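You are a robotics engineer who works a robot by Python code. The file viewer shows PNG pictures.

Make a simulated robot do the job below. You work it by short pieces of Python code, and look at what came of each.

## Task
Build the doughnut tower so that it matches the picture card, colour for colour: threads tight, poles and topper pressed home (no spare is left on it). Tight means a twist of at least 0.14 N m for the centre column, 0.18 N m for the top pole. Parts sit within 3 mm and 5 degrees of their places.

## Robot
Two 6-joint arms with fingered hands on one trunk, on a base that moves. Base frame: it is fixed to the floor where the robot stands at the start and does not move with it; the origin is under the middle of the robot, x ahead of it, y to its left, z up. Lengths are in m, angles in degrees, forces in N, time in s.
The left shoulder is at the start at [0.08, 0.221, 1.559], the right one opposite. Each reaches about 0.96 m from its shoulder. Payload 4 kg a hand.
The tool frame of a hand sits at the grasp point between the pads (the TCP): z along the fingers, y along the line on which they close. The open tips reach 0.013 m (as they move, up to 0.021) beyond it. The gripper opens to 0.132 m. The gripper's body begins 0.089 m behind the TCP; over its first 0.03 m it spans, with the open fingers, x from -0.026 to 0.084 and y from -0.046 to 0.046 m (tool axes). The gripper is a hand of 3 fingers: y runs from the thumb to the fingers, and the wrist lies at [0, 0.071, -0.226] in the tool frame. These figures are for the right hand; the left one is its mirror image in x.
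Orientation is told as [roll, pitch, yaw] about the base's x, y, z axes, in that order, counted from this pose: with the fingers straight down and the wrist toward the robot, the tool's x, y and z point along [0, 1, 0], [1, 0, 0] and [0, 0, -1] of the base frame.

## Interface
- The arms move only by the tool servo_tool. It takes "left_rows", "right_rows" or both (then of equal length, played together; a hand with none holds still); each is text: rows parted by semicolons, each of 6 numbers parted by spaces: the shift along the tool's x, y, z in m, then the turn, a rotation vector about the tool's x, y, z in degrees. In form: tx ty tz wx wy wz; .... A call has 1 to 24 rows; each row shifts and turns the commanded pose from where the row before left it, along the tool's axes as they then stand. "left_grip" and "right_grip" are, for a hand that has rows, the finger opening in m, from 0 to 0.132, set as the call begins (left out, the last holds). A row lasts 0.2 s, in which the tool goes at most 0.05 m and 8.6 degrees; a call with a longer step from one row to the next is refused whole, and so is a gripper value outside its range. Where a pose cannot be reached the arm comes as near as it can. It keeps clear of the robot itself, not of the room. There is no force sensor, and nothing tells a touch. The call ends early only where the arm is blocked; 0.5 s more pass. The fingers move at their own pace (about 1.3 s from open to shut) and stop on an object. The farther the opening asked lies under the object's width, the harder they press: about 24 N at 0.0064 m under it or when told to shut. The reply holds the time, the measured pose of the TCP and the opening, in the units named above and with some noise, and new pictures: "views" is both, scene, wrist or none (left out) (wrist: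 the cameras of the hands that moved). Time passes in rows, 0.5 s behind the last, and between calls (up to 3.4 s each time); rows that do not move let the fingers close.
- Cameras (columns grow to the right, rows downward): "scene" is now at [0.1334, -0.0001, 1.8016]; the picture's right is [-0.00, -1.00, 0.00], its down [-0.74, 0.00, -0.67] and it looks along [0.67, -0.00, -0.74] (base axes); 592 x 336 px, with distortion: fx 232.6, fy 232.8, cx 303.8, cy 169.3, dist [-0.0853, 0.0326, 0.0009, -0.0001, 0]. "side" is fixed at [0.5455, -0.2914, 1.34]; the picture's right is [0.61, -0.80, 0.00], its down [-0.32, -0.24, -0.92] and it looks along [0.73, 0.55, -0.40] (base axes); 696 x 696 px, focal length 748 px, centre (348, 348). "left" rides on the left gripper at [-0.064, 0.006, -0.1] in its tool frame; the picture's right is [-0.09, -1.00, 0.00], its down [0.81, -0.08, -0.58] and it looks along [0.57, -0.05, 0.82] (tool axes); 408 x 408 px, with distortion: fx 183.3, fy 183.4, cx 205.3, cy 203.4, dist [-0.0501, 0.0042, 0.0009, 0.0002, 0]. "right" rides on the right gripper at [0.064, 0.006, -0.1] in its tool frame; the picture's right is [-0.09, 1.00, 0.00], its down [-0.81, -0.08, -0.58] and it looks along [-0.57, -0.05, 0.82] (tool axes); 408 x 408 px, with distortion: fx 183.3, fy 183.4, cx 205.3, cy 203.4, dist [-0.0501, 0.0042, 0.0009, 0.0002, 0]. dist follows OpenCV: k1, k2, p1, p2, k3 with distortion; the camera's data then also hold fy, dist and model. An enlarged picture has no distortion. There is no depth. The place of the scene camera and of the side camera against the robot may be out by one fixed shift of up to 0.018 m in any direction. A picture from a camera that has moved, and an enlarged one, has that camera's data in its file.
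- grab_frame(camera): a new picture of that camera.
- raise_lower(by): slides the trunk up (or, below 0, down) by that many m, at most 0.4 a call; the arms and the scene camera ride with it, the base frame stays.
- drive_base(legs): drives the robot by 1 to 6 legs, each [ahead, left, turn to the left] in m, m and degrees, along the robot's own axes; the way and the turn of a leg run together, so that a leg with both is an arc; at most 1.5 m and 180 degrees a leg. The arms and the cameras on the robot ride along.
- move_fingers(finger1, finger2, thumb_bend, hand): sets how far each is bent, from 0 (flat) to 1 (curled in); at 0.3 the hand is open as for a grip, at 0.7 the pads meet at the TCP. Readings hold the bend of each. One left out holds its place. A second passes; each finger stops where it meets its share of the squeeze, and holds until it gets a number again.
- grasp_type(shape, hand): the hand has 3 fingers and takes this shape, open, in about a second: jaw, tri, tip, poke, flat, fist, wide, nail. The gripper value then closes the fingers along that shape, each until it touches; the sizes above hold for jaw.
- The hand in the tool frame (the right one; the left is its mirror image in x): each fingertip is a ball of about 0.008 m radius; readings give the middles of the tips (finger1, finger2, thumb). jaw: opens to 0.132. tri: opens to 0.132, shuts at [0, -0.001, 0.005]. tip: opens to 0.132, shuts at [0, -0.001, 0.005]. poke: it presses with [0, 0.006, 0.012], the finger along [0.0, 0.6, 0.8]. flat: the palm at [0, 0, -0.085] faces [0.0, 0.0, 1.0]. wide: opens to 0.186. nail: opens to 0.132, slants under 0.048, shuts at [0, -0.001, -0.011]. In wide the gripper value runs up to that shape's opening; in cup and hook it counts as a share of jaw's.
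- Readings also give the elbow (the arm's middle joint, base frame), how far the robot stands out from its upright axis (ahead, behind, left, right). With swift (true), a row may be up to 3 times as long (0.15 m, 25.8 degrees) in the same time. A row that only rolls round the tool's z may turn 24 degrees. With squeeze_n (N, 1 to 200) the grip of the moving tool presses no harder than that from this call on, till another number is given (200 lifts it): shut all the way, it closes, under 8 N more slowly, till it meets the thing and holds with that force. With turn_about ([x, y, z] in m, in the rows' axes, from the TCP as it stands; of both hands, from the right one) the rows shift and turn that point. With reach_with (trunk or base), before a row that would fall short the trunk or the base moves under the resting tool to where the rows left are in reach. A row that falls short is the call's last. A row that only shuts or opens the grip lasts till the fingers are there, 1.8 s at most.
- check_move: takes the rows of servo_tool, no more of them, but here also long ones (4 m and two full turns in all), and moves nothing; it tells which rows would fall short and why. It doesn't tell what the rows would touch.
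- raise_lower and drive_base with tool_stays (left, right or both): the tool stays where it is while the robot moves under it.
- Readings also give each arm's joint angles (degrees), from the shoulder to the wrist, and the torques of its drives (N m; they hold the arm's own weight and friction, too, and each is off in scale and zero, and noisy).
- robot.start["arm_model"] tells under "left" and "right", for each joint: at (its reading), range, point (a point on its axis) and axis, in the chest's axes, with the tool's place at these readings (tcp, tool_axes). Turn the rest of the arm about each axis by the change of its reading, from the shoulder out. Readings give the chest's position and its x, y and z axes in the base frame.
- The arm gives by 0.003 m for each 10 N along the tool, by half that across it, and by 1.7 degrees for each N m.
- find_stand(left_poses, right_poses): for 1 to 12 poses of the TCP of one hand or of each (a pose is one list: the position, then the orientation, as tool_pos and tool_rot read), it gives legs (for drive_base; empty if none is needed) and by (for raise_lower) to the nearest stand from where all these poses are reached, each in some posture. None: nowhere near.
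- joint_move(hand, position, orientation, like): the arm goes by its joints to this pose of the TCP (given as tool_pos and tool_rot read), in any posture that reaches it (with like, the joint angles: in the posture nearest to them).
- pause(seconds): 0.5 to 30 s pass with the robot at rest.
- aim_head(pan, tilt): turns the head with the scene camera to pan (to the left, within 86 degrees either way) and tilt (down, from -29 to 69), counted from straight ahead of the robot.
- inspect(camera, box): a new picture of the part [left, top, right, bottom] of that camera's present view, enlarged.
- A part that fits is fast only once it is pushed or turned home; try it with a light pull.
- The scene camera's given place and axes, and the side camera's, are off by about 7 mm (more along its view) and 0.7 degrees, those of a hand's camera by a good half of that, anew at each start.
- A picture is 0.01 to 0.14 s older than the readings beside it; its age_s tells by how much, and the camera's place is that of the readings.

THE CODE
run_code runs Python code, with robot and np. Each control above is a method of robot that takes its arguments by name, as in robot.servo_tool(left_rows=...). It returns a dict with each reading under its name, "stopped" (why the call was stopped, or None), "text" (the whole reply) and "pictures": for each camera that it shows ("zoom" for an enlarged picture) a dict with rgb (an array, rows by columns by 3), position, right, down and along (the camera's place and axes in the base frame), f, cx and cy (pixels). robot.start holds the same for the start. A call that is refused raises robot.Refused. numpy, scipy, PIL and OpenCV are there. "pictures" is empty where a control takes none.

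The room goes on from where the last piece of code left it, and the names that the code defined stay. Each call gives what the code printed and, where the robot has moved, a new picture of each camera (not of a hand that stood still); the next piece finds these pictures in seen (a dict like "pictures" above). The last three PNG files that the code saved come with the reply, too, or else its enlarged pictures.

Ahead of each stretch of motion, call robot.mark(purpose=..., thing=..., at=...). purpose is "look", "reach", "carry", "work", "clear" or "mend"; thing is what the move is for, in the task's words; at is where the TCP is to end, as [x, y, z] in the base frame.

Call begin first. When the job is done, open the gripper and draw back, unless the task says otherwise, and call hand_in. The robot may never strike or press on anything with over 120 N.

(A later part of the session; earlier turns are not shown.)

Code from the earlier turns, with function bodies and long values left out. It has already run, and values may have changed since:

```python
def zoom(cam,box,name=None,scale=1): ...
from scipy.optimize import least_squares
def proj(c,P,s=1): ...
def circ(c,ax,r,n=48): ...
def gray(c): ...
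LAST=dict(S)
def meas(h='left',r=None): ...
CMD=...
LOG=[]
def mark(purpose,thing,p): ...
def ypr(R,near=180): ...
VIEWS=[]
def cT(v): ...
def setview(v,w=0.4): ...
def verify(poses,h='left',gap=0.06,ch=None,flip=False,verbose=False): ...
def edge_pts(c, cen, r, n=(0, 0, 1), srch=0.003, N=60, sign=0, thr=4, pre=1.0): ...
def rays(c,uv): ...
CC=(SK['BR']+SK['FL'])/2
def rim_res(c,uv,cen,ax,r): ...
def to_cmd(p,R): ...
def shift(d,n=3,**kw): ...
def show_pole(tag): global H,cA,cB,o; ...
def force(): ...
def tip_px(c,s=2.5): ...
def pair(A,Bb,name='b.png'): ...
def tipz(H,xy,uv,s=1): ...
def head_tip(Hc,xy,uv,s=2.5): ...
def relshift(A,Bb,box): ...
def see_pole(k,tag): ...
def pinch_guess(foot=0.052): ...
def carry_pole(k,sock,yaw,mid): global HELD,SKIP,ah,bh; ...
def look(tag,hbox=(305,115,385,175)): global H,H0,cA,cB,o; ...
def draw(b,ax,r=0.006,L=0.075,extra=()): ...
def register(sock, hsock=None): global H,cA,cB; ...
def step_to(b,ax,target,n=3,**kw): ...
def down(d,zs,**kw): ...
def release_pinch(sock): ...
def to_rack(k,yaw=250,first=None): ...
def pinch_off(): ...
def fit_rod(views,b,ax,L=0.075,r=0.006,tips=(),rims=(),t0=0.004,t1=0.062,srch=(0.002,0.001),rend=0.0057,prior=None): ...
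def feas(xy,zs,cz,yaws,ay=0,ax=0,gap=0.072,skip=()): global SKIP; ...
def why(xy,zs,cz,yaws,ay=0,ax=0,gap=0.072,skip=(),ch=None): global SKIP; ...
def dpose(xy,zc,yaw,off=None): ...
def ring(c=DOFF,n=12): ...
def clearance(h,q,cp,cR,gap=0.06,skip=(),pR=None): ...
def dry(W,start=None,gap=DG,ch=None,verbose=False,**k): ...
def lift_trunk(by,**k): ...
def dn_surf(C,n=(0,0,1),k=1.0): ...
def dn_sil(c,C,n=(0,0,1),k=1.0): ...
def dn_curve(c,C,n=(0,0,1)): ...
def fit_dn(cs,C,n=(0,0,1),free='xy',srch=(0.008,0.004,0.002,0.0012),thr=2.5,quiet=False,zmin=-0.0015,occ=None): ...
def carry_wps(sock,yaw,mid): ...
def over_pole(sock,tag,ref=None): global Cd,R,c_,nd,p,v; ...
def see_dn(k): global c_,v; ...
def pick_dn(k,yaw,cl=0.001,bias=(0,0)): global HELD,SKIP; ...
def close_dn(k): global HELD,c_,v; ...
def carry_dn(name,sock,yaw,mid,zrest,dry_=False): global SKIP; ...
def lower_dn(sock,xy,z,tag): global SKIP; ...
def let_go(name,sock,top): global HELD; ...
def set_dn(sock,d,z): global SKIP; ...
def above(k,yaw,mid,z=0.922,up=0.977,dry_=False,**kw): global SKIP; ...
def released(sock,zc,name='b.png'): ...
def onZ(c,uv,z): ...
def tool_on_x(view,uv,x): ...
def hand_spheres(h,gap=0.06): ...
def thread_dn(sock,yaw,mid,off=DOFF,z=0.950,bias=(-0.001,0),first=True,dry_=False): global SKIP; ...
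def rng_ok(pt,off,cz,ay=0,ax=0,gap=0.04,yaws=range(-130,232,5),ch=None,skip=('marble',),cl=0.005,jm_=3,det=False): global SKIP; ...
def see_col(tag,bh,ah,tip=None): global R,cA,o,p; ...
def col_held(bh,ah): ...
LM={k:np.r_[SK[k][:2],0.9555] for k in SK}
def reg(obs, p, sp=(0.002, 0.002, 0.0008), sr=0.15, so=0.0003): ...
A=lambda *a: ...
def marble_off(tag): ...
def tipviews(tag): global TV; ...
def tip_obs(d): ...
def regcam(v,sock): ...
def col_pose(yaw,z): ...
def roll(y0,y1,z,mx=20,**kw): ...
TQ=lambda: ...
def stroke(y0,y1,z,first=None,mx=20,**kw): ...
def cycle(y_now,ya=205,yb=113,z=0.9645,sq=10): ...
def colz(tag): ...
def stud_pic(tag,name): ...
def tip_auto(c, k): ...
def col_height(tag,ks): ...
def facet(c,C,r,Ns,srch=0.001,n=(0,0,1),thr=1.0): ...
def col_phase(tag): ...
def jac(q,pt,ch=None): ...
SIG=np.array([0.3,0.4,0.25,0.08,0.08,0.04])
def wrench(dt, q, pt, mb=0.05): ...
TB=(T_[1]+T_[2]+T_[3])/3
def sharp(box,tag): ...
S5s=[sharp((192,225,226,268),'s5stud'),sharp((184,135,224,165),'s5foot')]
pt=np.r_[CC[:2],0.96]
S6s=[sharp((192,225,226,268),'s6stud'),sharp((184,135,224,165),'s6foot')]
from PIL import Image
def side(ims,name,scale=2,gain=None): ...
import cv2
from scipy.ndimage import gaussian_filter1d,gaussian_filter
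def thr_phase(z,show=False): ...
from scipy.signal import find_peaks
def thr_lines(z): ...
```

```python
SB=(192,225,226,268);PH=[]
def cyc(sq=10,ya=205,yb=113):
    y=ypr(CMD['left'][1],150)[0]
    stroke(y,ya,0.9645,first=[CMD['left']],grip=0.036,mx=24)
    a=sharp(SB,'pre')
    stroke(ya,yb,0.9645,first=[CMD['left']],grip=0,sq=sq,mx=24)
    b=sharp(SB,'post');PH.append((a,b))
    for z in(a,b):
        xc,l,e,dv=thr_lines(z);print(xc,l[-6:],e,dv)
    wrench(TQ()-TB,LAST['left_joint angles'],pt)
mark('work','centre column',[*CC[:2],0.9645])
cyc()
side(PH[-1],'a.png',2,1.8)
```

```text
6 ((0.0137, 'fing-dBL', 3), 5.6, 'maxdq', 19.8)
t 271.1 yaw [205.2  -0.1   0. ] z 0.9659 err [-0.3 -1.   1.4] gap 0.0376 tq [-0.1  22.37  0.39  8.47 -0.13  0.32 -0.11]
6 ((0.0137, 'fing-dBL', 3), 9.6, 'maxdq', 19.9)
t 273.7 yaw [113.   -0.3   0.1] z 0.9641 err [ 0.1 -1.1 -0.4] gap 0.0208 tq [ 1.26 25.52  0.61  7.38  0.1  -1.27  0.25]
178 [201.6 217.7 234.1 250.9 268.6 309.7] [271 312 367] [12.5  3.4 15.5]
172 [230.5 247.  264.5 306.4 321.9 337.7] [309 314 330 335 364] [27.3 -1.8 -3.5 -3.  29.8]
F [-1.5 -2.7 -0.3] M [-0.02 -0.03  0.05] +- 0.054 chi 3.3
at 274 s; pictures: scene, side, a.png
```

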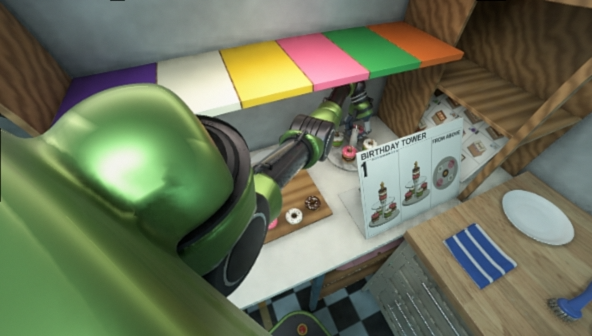

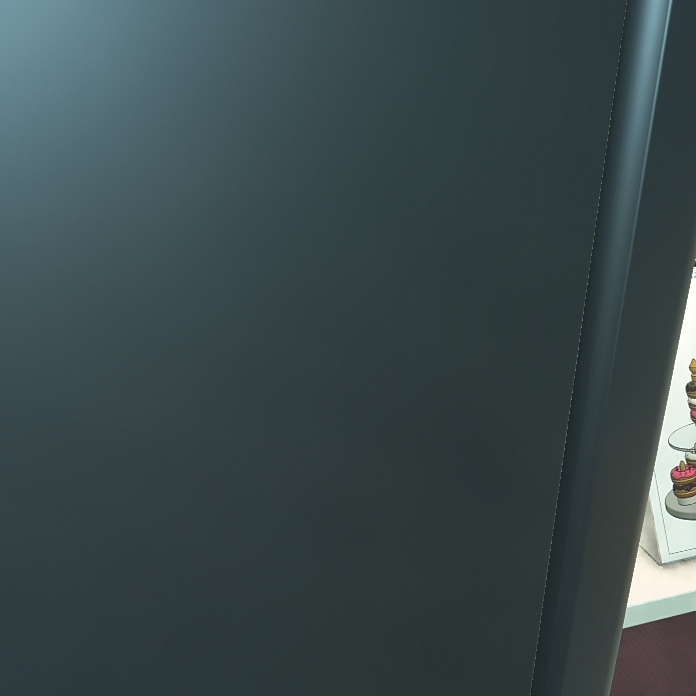

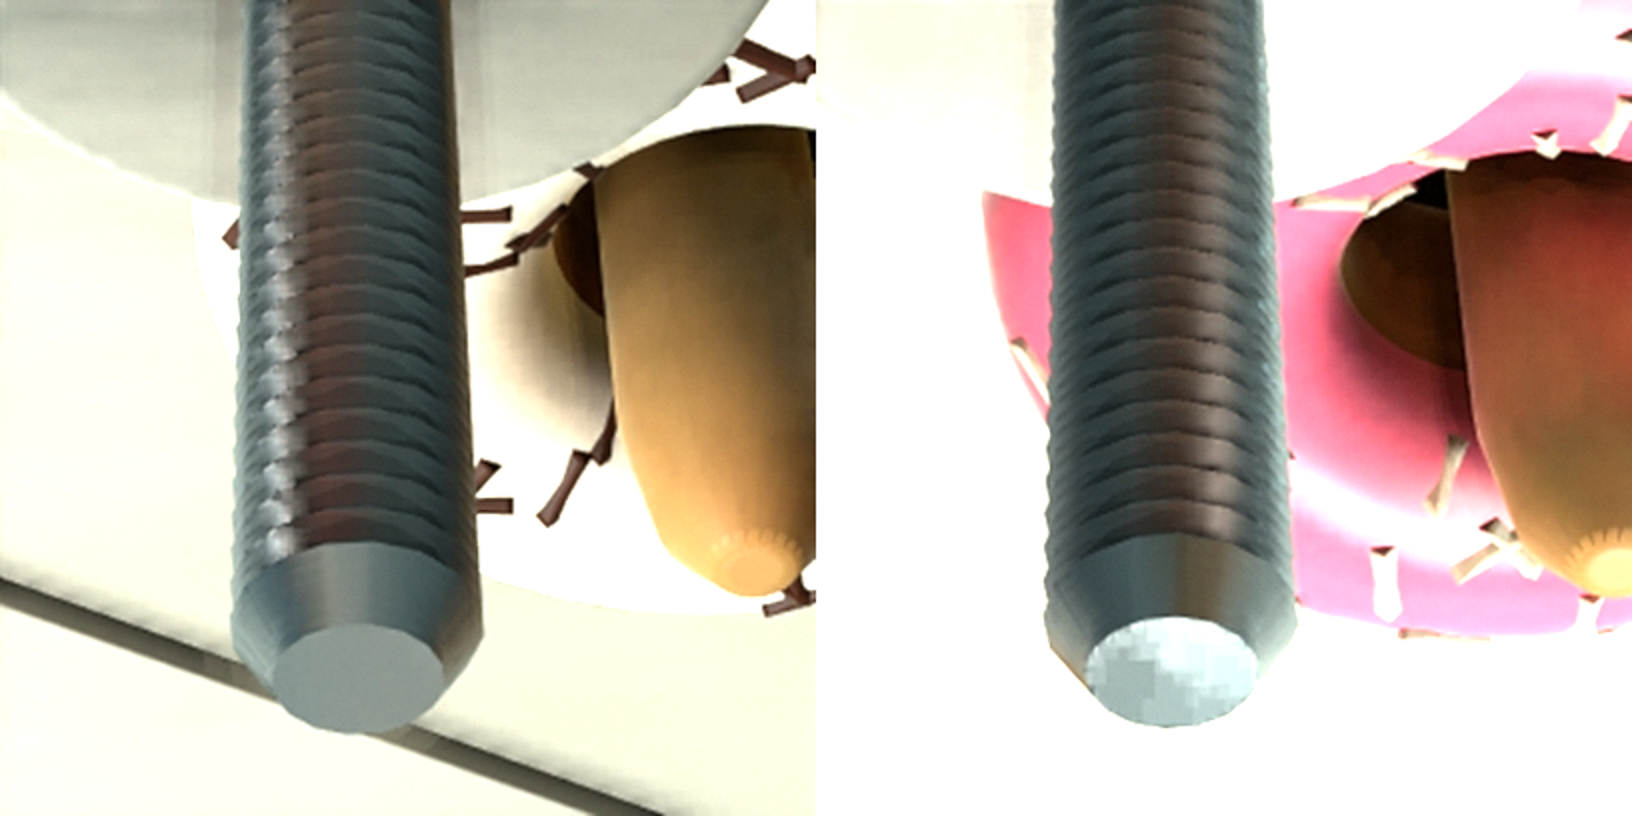

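```python
from PIL import ImageDraw
def plot(series,name,W=1400,H=200,yl=None,xl=None):
    im=Image.new('RGB',(W,H*len(series)),'white');d=ImageDraw.Draw(im)
    for k,(x,y) in enumerate(series):
        x=np.array(x,float);y=np.array(y,float);a,b=yl or (y.min(),y.max());x0,x1=xl or (x.min(),x.max())
        for t in np.arange(np.ceil(x0/30)*30,x1,30):
            X=(t-x0)/(x1-x0)*W;d.line([X,k*H,X,(k+1)*H],fill=(220,220,220));d.text((X+2,k*H+2),'%d'%t,fill='gray')
        d.line([0,(k+1)*H-1,W,(k+1)*H-1],fill='black')
        for xx,yy in zip(x,y):
            X=(xx-x0)/(x1-x0)*W;Y=k*H+H-(yy-a)/(b-a)*H
            if k*H<=Y<=(k+1)*H: d.ellipse([X-1.5,Y-1.5,X+1.5,Y+1.5],fill='blue')
    im.save(name)
def unwrap(z,C,r,srch,N=360,thr=1.5,free_r=True):
    c=cT(z);C=np.array(C,float)
    for sr_ in srch:
        uv=edge_pts(c,C,r,srch=sr_,thr=thr,N=N,pre=1.2)
        s=least_squares(lambda x:rim_res(c,uv,np.r_[x[:2],C[2]],np.array([0,0,1.]),x[2]),np.r_[C[:2],r],loss='cauchy',f_scale=r*0.01,x_scale=1e-3);C=np.r_[s.x[:2],C[2]];r=s.x[2]
    d=rays(c,uv);P_=c['position']+d*((C[2]-c['position'][2])/d[:,2])[:,None]-C
    return np.degrees(np.arctan2(P_[:,1],P_[:,0]))%360,(np.linalg.norm(P_[:,:2],axis=1)-r)*1e6,C,r
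ser=[]
for z,px in((S5s[0],(171,364)),(S6s[0],(180,357)),(PH[0][0],(179,339)),(PH[0][1],(178,336))):
    C0=onZ(cT(z),px,1.012);a,e,C,r=unwrap(z,C0,0.002,(0.0004,0.0002,0.00012));ser.append((a,e));print(C,r,len(a))
    good=np.abs(e)<60
    o={N:np.mean(e[good]*np.exp(1j*N*np.radians(a[good])))*2 for N in range(8,33)}
    print([(N,round(abs(v),1),round(np.degrees(np.angle(v))/N,1)) for N,v in sorted(o.items(),key=lambda t:-abs(t[1]))[:3]])
plot(ser,'a.png',yl=(-60,60),xl=(0,360))
```

```text
[1.212 0.884 1.012] 0.00202707889714124 350
[(16, np.float64(15.7), np.float64(0.5)), (14, np.float64(7.5), np.float64(11.0)), (8, np.float64(5.9), np.float64(13.0))]
[1.209 0.884 1.012] 0.002040008993980497 355
[(16, np.float64(12.0), np.float64(0.4)), (15, np.float64(10.4), np.float64(-7.4)), (29, np.float64(5.8), np.float64(-0.5))]
[1.213 0.883 1.012] 0.0020562390801311934 346
[(10, np.float64(6.9), np.float64(14.1)), (12, np.float64(6.4), np.float64(7.0)), (8, np.float64(5.3), np.float64(18.6))]
[1.211 0.884 1.012] 0.0019929933756259867 350
[(16, np.float64(12.5), np.float64(2.3)), (10, np.float64(6.5), np.float64(-10.6)), (14, np.float64(6.2), np.float64(0.1))]
at 274 s; pictures: a.png
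```

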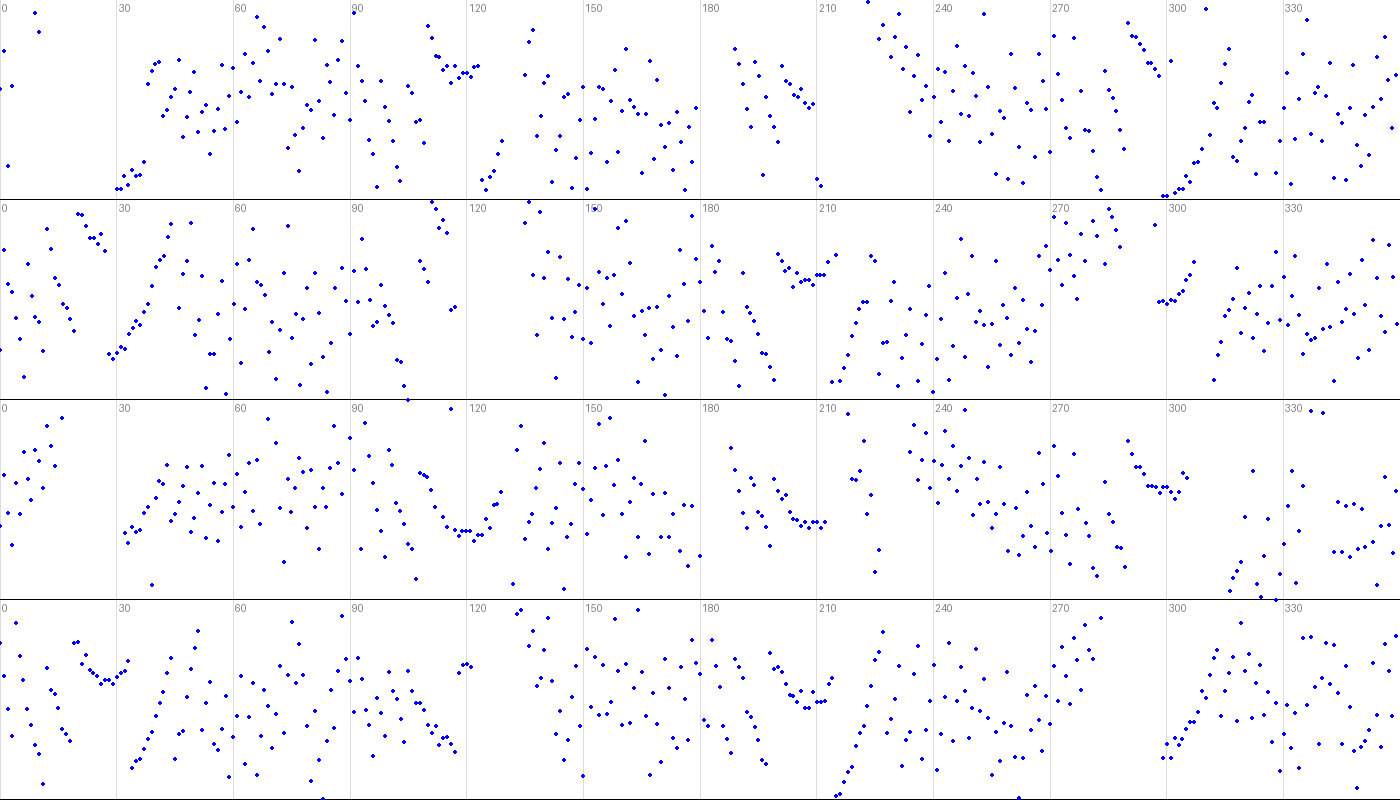

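```python
print([(i,v['tag'],v['n']) for i,v in enumerate(VIEWS)][-32:])
def harm(a,e,Ns,lim):
    good=np.abs(e)<lim;a=np.radians(a[good]);e=e[good];o={}
    B0=np.column_stack([np.ones_like(a)]+[f(k*a) for k in(1,2,3,4) for f in(np.cos,np.sin)])
    for N in Ns:
        B=np.column_stack([np.cos(N*a),np.sin(N*a),B0]);x=np.linalg.lstsq(B,e,rcond=None)[0];o[N]=x[0]+1j*x[1]
    return o
best=lambda o,n=3:[(N,round(float(abs(v)),1),round(float(np.degrees(np.angle(v))/N),1)) for N,v in sorted(o.items(),key=lambda t:-abs(t[1]))[:n]]
ser=[]
for v in VIEWS[-32:]:
    if v['tag'].endswith('top') or (v['tag']=='c5b' and v['cy']<0):
        a,e,C,r=unwrap(v,np.r_[CC[:2],0.9835],0.0141,(0.003,0.001,0.0005),N=540,thr=1.0);ser.append((a,e));print(v['tag'],C,round(r,5),len(a),best(harm(a,e,range(12,65),150)))
plot(ser,'a.png',yl=(-200,200),xl=(0,360))
```

```text
[(204, 'h14BR', 121), (205, 'h14FL', 121), (206, 'h14FR', 121), (207, 'h14top', 121), (208, 'h15', 122), (209, 'h15BL', 122), (210, 'h15BR', 122), (211, 'h15FL', 122), (212, 'h15FR', 122), (213, 'h15top', 122), (214, 'h16', 124), (215, 'h16BL', 124), (216, 'h16BR', 124), (217, 'h16FL', 124), (218, 'h16FR', 124), (219, 'h16top', 124), (220, 'ph0', 124), (221, 'ph0', 124), (222, 'c5', 126), (223, 'c5BL', 126), (224, 'c5BR', 126), (225, 'c5FL', 126), (226, 'c5FR', 126), (227, 'c5top', 126), (228, 'c5b', 126), (229, 'c5b', 126), (230, 's5stud', 126), (231, 's5foot', 126), (232, 's6stud', 127), (233, 's6foot', 127), (234, 'pre', 128), (235, 'post', 129)]
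h14top [1.212 0.886 0.984] 0.01378 530 [(32, 20.9, 5.6), (18, 16.0, 4.3), (25, 15.1, -6.1)]
h15top [1.213 0.887 0.984] 0.01412 490 [(16, 22.7, -3.6), (34, 21.5, -3.1), (39, 18.8, -0.8)]
h16top [1.211 0.885 0.984] 0.01398 507 [(32, 23.2, -0.9), (14, 19.2, 1.3), (13, 16.6, 7.5)]
c5top [1.212 0.885 0.984] 0.01405 487 [(30, 17.4, -3.6), (14, 16.9, 4.1), (22, 15.2, 7.4)]
at 274 s; pictures: a.png
```

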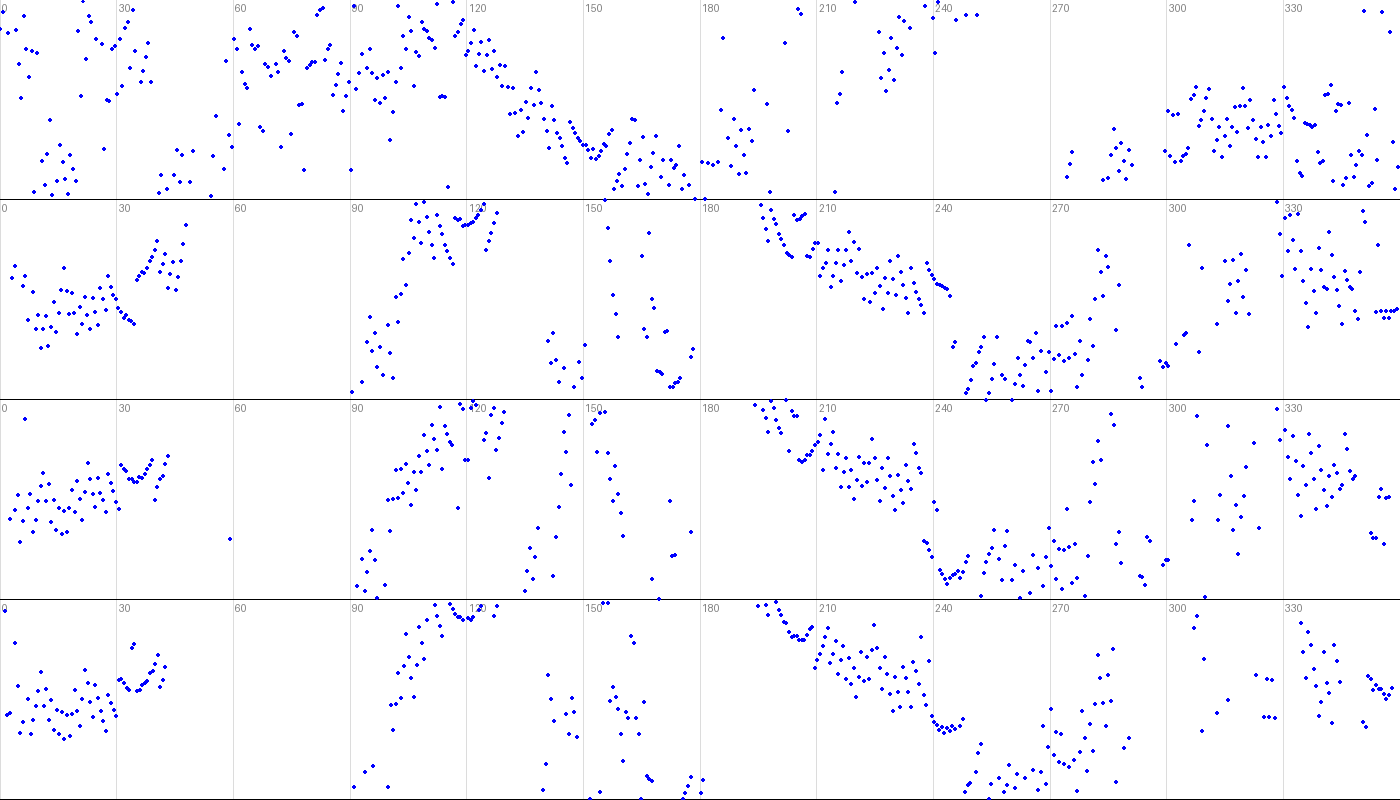

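```python
def tip_phase(n=5,C0=None):
    os_=[];C=None
    for i in range(n):
        s=34+3.3*i;cx_,cy_=209+0.37*i,259-0.53*i
        z=zoom('left',(int(cx_-s/2),int(cy_-s/2),int(cx_-s/2)+int(s),int(cy_-s/2)+int(s)));z['n']=len(LOG);z['pose']=meas();z['cmd']=CMD['left'];setview(z,0)
        if C is None:
            c=cT(z);bestv=None
            # coarse search of the tip face by edge strength
            g=cv2.GaussianBlur(gray(c),(0,0),1.5);gm=np.hypot(cv2.Sobel(g,cv2.CV_32F,1,0),cv2.Sobel(g,cv2.CV_32F,0,1));gm=np.minimum(gm,np.percentile(gm,97))
            for dx in np.arange(-0.005,0.005,0.00015):
                for dy in np.arange(-0.006,0.004,0.00015):
                    Cc=np.r_[CC[0]+dx,CC[1]+dy,1.012];uv=proj(c,circ(Cc,(0,0,1),0.00203,33)).astype(int)
                    if uv.min()<0 or uv.max()>407: continue
                    sc=gm[uv[:,1],uv[:,0]].mean()
                    if bestv is None or sc>bestv[0]: bestv=(sc,Cc)
            C=bestv[1]
        a,e,C,r=unwrap(z,C,0.00203,(0.0003,0.00018,0.00012),thr=1.0);o=harm(a,e,range(10,25),70);os_.append(o)
    m={N:np.mean([o[N] for o in os_]) for N in os_[0]}
    print('tip',C,round(r,5),[best({16:o[16]})[0][1:] for o in os_],'mean',best(m));return m[16]
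ph7=tip_phase()
```

```text
tip [1.211 0.884 1.012] 0.002 [(10.8, 2.1), (10.9, 2.3), (12.9, 2.2), (12.4, 4.1), (13.0, 2.1)] mean [(16, 11.7, 2.6), (14, 6.5, -1.7), (12, 5.7, 9.1)]
at 274 s; pictures: 773_zoom.png, 774_zoom.png, 775_zoom.png
```

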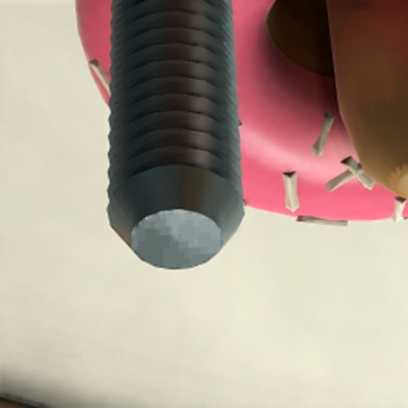

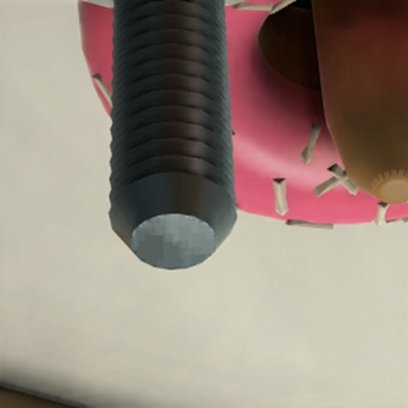

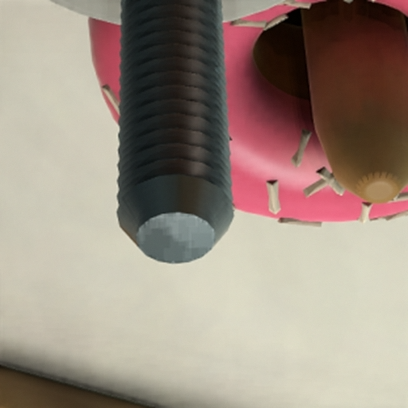

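```python
mark('work','centre column',[*CC[:2],0.9645])
stroke(113,205,0.9645,first=[CMD['left']],grip=0.036,mx=24)
pa=tip_phase(2)
stroke(205,148.75,0.9645,first=[CMD['left']],grip=0,sq=10,mx=24)
pb=tip_phase(2)
```

```text
6 ((0.0137, 'fing-dBL', 3), 5.6, 'maxdq', 19.8)
t 276.5 yaw [205.1   0.2   0.1] z 0.964 err [-2.4 -1.  -0.5] gap 0.0361 tq [ 0.09 23.11  0.82  7.85 -0.15  0.51 -0.1 ]
tip [1.211 0.885 1.012] 0.00199 [(11.3, 1.7), (12.2, 2.9)] mean [(16, 11.6, 2.3), (10, 7.6, 15.3), (14, 5.7, 10.5)]
5 ((0.0138, 'fing-dBL', 3), 12.5, 'maxdq', 16.0)
t 278.8 yaw [148.4   0.    0.1] z 0.9647 err [-0.1  1.7  0.2] gap 0.0211 tq [ 0.32 23.96  0.6   7.65  0.62 -1.12  0.31]
tip [1.211 0.885 1.012] 0.00203 [(11.9, -6.0), (14.0, -6.7)] mean [(16, 12.9, -6.4), (15, 8.0, -8.0), (14, 6.4, -1.4)]
at 279 s; pictures: scene, left, side, 779_zoom.png, 782_zoom.png, 783_zoom.png
```

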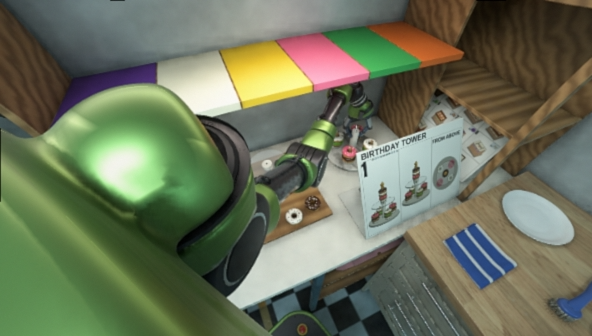

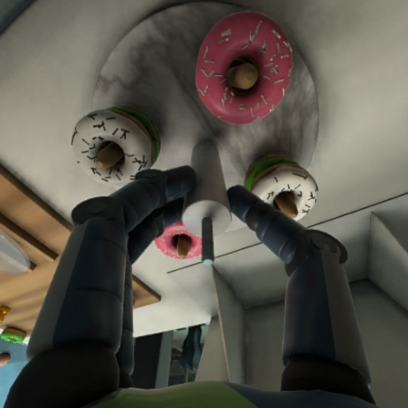

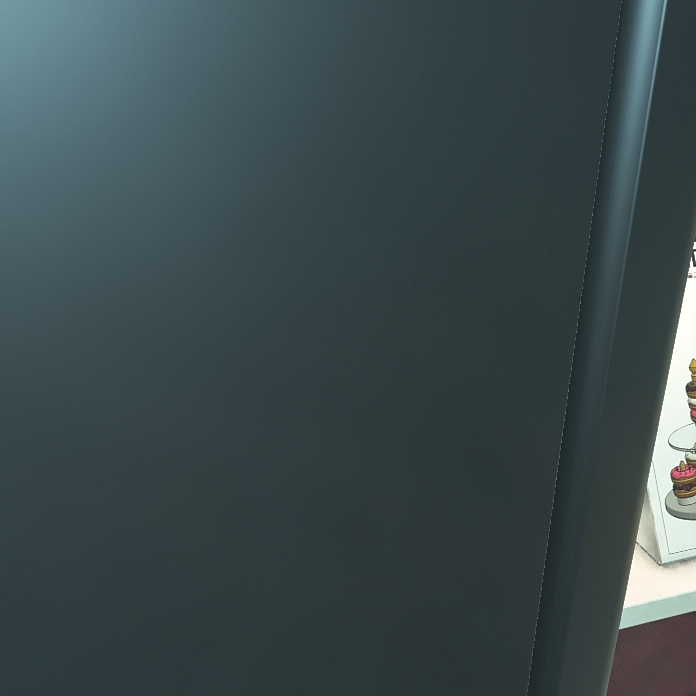

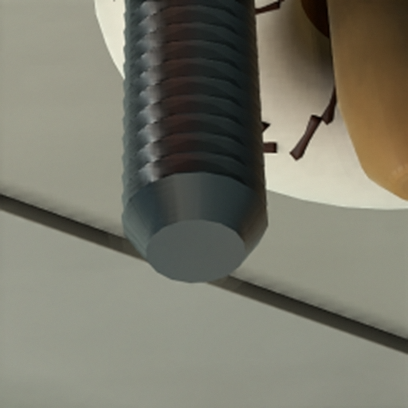

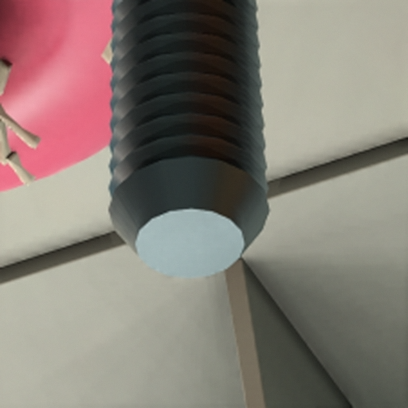

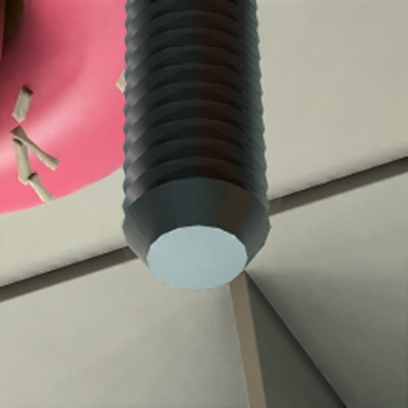

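```python
stroke(148.75,113,0.9645,mx=24)
pc_=tip_phase(2);wrench(TQ()-TB,LAST['left_joint angles'],pt)
```

```text
4 ((0.0138, 'fing-dBL', 4), 8.8, 'maxdq', 11.8)
t 280.4 yaw [112.9  -0.2   0.4] z 0.9642 err [ 0.8  0.8 -0.3] gap 0.0213 tq [ 0.4  26.19  0.6   7.03  0.23 -1.39  0.28]
tip [1.211 0.885 1.012] 0.00202 [(13.3, 5.0), (10.4, 4.2)] mean [(16, 11.8, 4.7), (10, 6.5, -8.5), (22, 5.7, 4.4)]
F [-1.4 -3.7  0.2] M [-0.01 -0.01  0.04] +- 0.054 chi 1.0
at 280 s; pictures: scene, left, side, 787_zoom.png, 788_zoom.png
```

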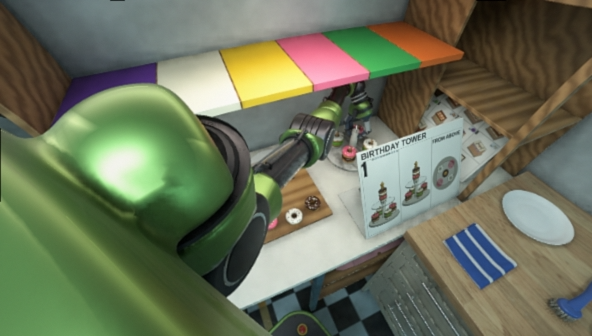

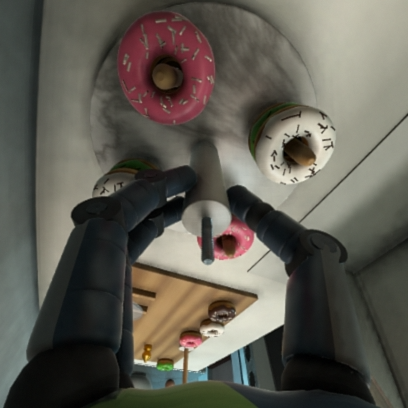

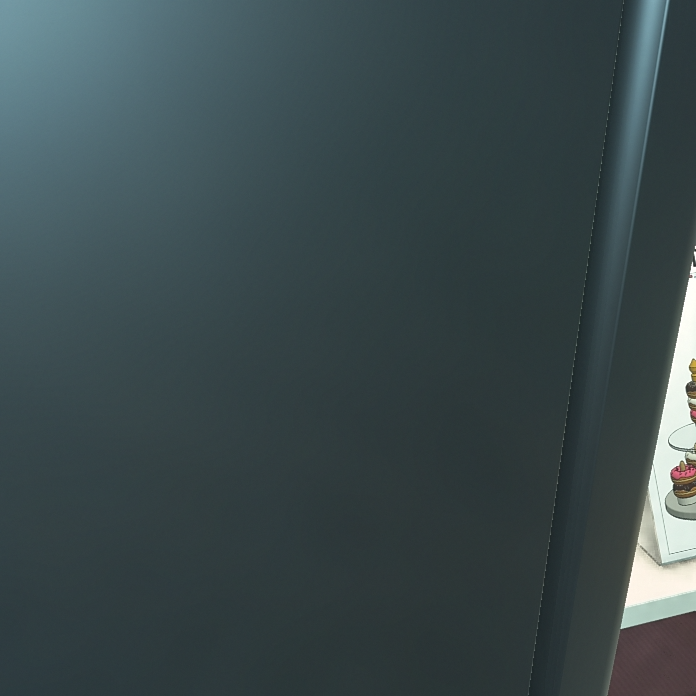

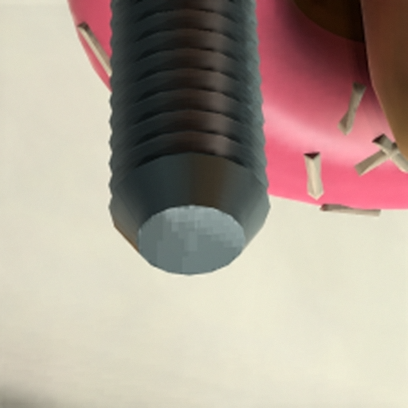

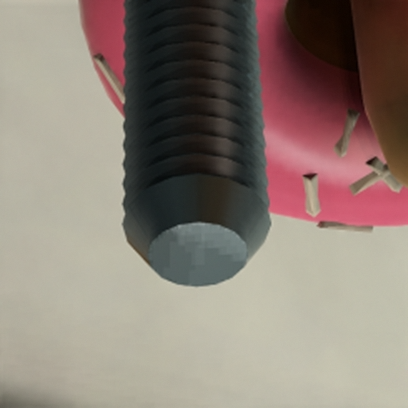

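```python
def phd(a,b): return round(float(np.degrees(np.angle(b/a))/16),1)
PHS=[pc_]
def cyc(sq=10,ya=205,yb=121):
    y=ypr(CMD['left'][1],150)[0]
    stroke(y,ya,0.9645,first=[CMD['left']],grip=0.036,mx=24)
    a=tip_phase(1)
    stroke(ya,yb,0.9645,first=[CMD['left']],grip=0,sq=sq,mx=24)
    b=tip_phase(2);d=phd((a+PHS[-1])/2,b);PHS.append(b);print('facet change',d,'(free would be about %.1f)'%((-(ya-yb)*0.955+11.25)%22.5-11.25))
    wrench(TQ()-TB,LAST['left_joint angles'],pt);return d
mark('work','centre column',[*CC[:2],0.9645])
d=cyc()
```

```text
6 ((0.0137, 'fing-dBL', 3), 5.6, 'maxdq', 19.8)
t 283.1 yaw [205.2   0.    0.3] z 0.9635 err [-2.8 -0.2 -1. ] gap 0.0364 tq [-0.33 22.27  0.92  8.53 -0.11  0.46 -0.11]
tip [1.21  0.886 1.012] 0.00196 [(10.9, 4.6)] mean [(16, 10.9, 4.6), (12, 5.7, -12.6), (10, 4.3, 14.1)]
6 ((0.0137, 'fing-dBL', 3), 11.6, 'maxdq', 18.3)
t 285.8 yaw [120.8  -0.2   0.4] z 0.9636 err [-0.1  1.3 -0.9] gap 0.0205 tq [-0.88 25.5   0.74  6.69  0.39 -1.6   0.41]
tip [1.211 0.885 1.012] 0.00198 [(10.2, -0.8), (12.2, -2.0)] mean [(16, 11.1, -1.4), (15, 4.1, -2.8), (10, 3.7, -9.9)]
facet change -6.0 (free would be about 9.8)
F [-1.3 -5.4 -0.4] M [0.01 0.01 0.05] +- 0.053 chi 1.0
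at 286 s; pictures: scene, left, side, 792_zoom.png, 795_zoom.png, 796_zoom.png
```

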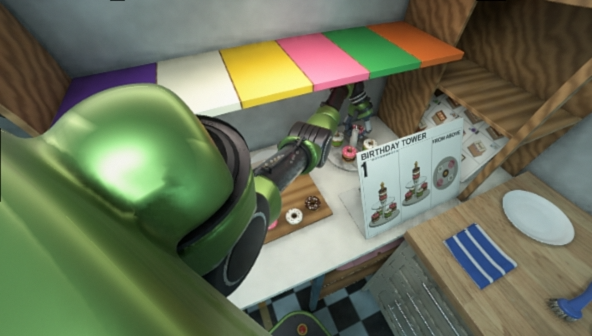

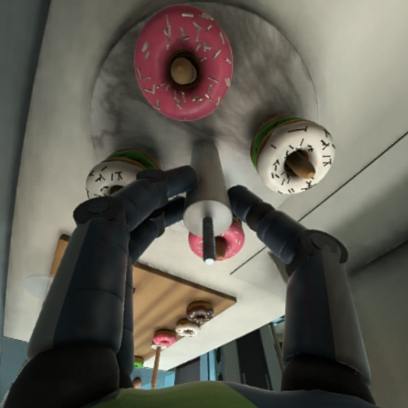

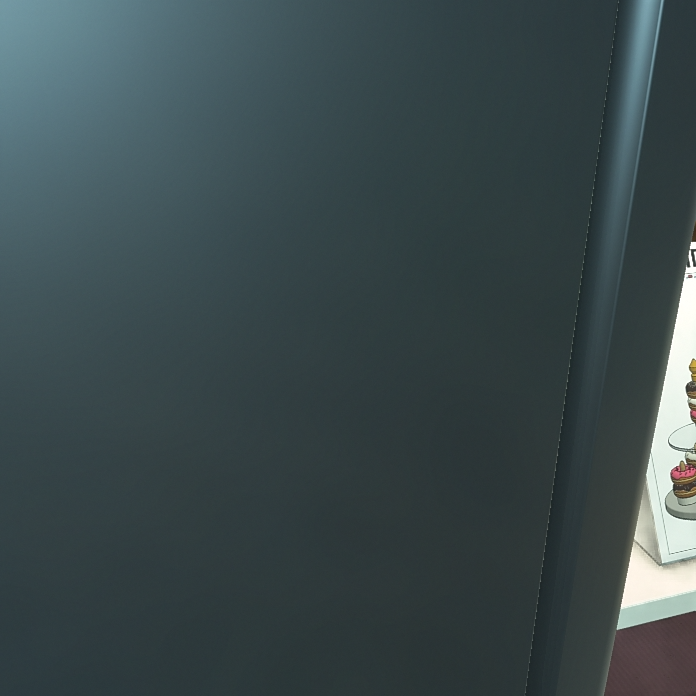

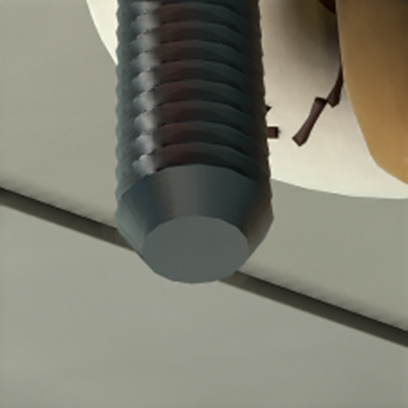

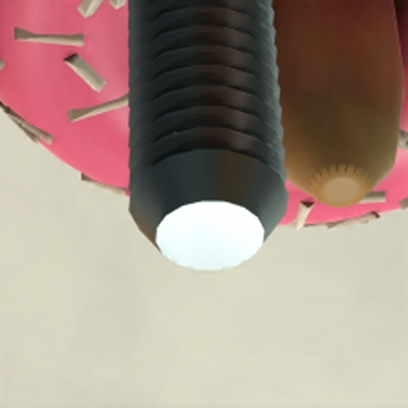

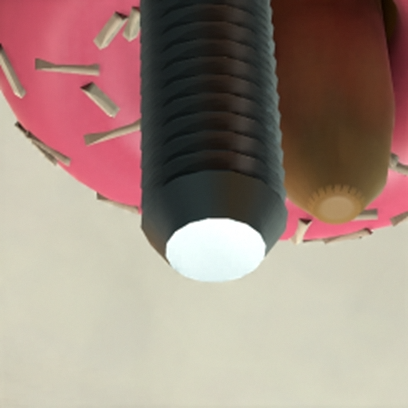

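```python
for y in(113,109,105,101,97):
    print(y,verify([col_pose(yy,0.9645) for yy in np.linspace(121,y,4)],gap=0.036))
```

```text
113 ((0.0138, 'fing-dBL', 4), 8.9, 'maxdq', 2.9)
109 ((0.0113, 'elbow-shelf', 4), 8.3, 'maxdq', 4.6)
105 ((-0.0061, 'elbow-shelf', 4), 7.5, 'maxdq', 7.8)
101 no ik at row 4
97 no ik at row 4
at 286 s; pictures: none, as the robot has not moved
```

```python
def regall(tag):
    tipviews(tag);p,R=meas();obs=[]
    for k in TV:
        s,C=tip_auto(TV[k],k);print(k,round(float(s),1),((C-LM[k])*1000).round(1),end=' | ')
        if s>4.5: obs.append((TV[k],proj(TV[k],C[None])[0],LM[k]))
    return reg(obs,p,sp=(0.002,0.002,0.002),sr=1.0)
regall('c9')
stroke(121,113,0.9645,first=[CMD['left']],grip=0,sq=16,mx=8)
b=tip_phase(2);print('facet change',phd(PHS[-1],b));PHS.append(b)
wrench(TQ()-TB,LAST['left_joint angles'],pt);regall('c10')
```

```text
BL 4.4 [-2.7  3.1  0. ] | BR 7.5 [ 0.1 -0.3  0. ] | FL 7.9 [-1.9  2.7  0. ] | FR 7.8 [ 0.1 -0.2  0. ] | reg mm [ 0.3 -1.4  0.3] deg [0.84 0.21 1.05] res [0.87, 0.91, 1.22]
3 ((0.0138, 'fing-dBL', 3), 8.9, 'maxdq', 4.2)
t 287.2 yaw [112.8  -0.4   0.2] z 0.9635 err [ 0.2  1.1 -1. ] gap 0.0202 tq [ 0.11 26.32  0.75  6.72  0.3  -1.46  0.27]
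tip [1.211 0.885 1.012] 0.00198 [(15.3, -8.6), (11.3, -9.5)] mean [(16, 13.2, -9.0), (15, 6.6, -1.7), (17, 5.4, -7.4)]
facet change -7.6
F [-1.3 -4.2  0.2] M [-0.01 -0.01  0.02] +- 0.054 chi 0.9
BL 7.0 [-2.9  1.8  0. ] | BR 7.0 [-0.1 -0.7  0. ] | FL 7.8 [ 0.5 -0.4  0. ] | FR 7.9 [ 0.1 -0.6  0. ] | reg mm [-0.4  0.5 -1.6] deg [-1.81 -0.24  0.37] res [1.12, 0.83, 0.74, 0.11]
at 287 s; pictures: scene, left, side, b.png
```

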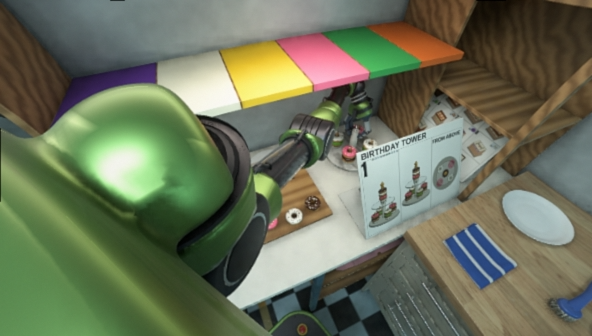

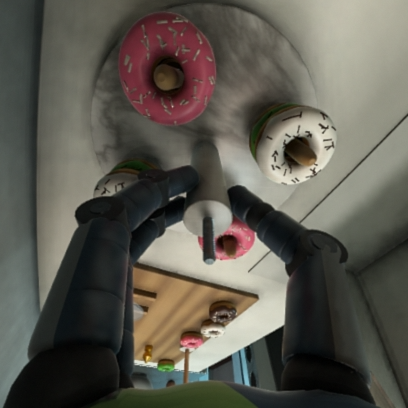

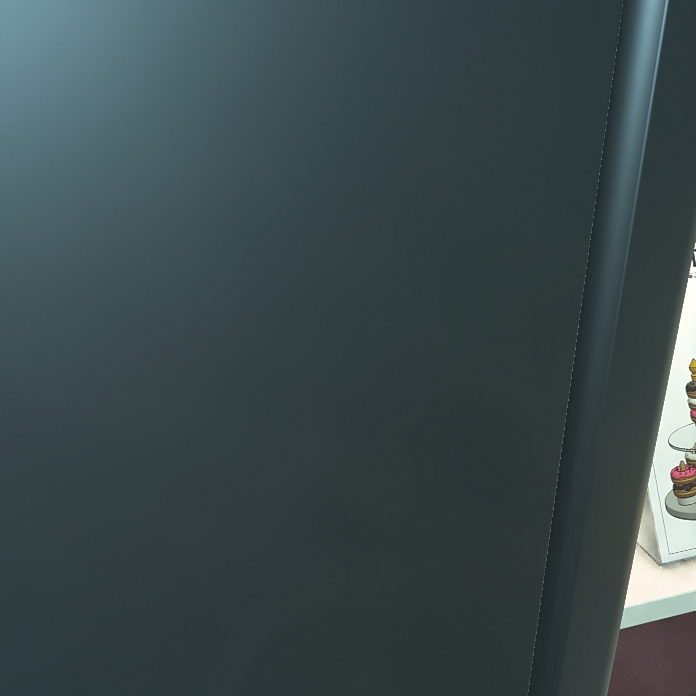

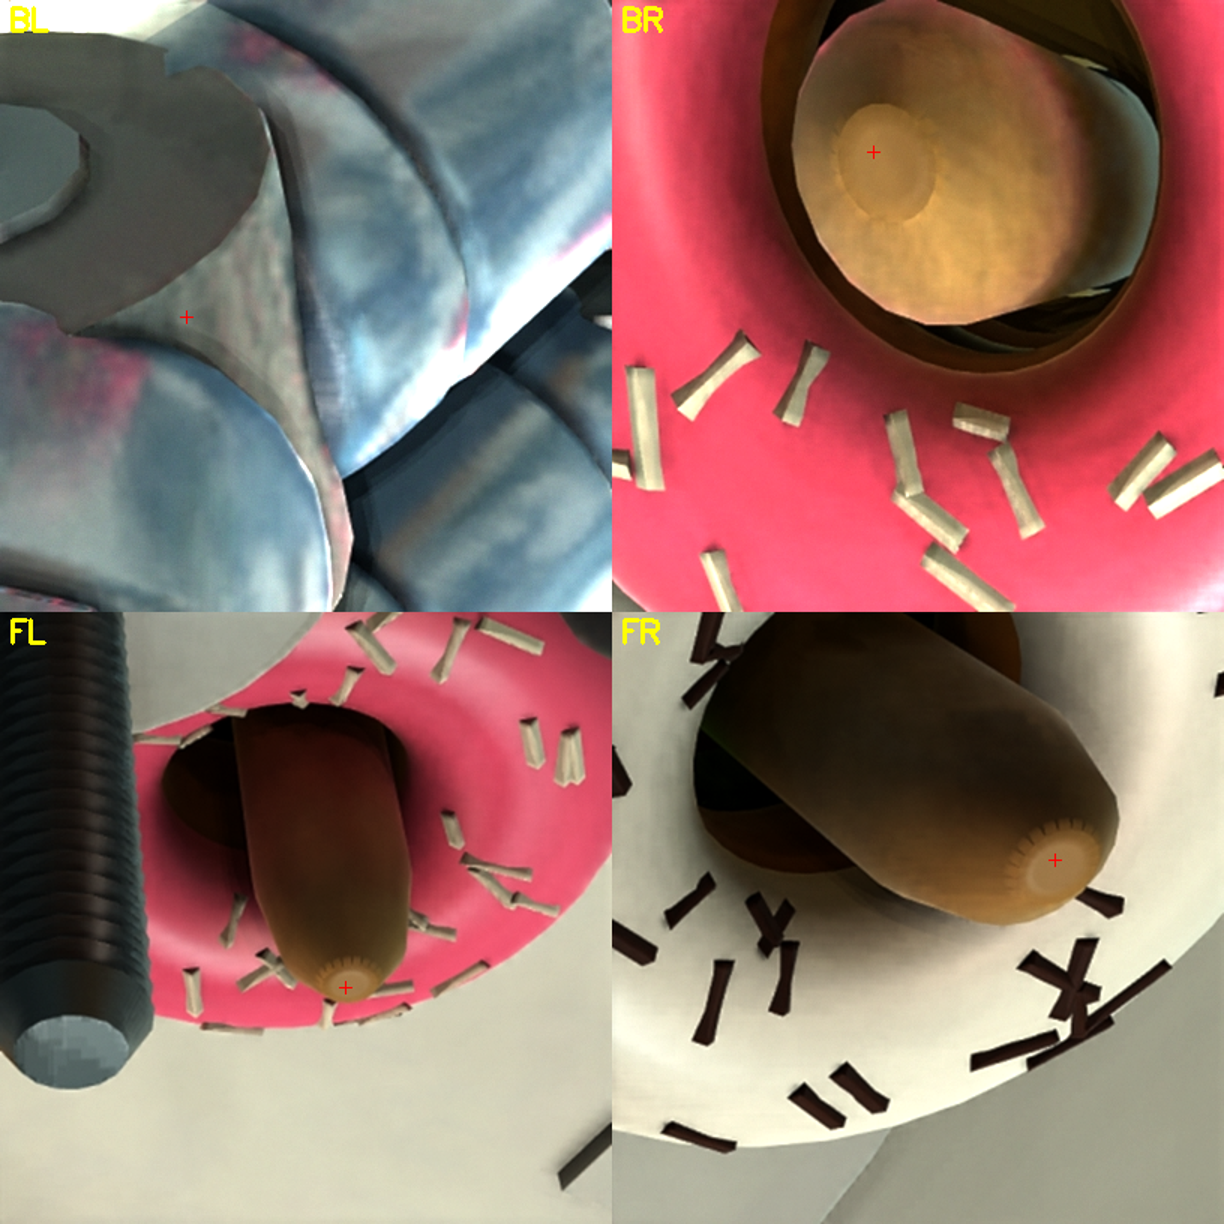

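```python
mark('work','centre column',[*CC[:2],0.9645])
stroke(113,205,0.9645,first=[CMD['left']],grip=0.036,mx=24)
a=tip_phase(1);Ct=col_height('c11',('BL','BR','FR'));F11=sharp((184,135,224,165),'foot11')
stroke(205,170,0.9645,first=[CMD['left']],grip=0,sq=10,mx=24)
b=tip_phase(2);print('facet change',phd((a+PHS[-1])/2,b));PHS.append(b)
side([S5s[1],F11],'b.png',2,1.6)
```

```text
6 ((0.0137, 'fing-dBL', 3), 5.6, 'maxdq', 19.8)
t 290.0 yaw [205.3   0.4  -0.1] z 0.964 err [-3.   0.5 -0.5] gap 0.0369 tq [ 0.05 23.04  0.53  7.53 -0.11  0.46 -0.18]
tip [1.21  0.888 1.012] 0.00197 [(8.7, -8.1)] mean [(17, 12.4, -3.0), (16, 8.7, -8.1), (11, 7.3, -8.6)]
reg mm [ 2.1 -1.7  1.1] deg [-0.   -0.01 -0.  ] res [0.03, 0.1, 0.08]
column top [ 1.09 -1.54 -1.49] inl 58
4 ((0.0139, 'fing-dBL', 4), 11.8, 'maxdq', 11.9)
t 292.2 yaw [170.   -0.1   0.2] z 0.9637 err [-2.9  1.3 -0.8] gap 0.0211 tq [-0.68 22.62  0.86  7.32  0.32 -0.31  0.03]
tip [1.211 0.887 1.012] 0.00196 [(10.2, 7.0), (11.4, 6.0)] mean [(16, 10.7, 6.5), (13, 5.1, 2.3), (11, 4.1, 8.6)]
facet change -7.4
at 292 s; pictures: scene, left, side, b.png
```

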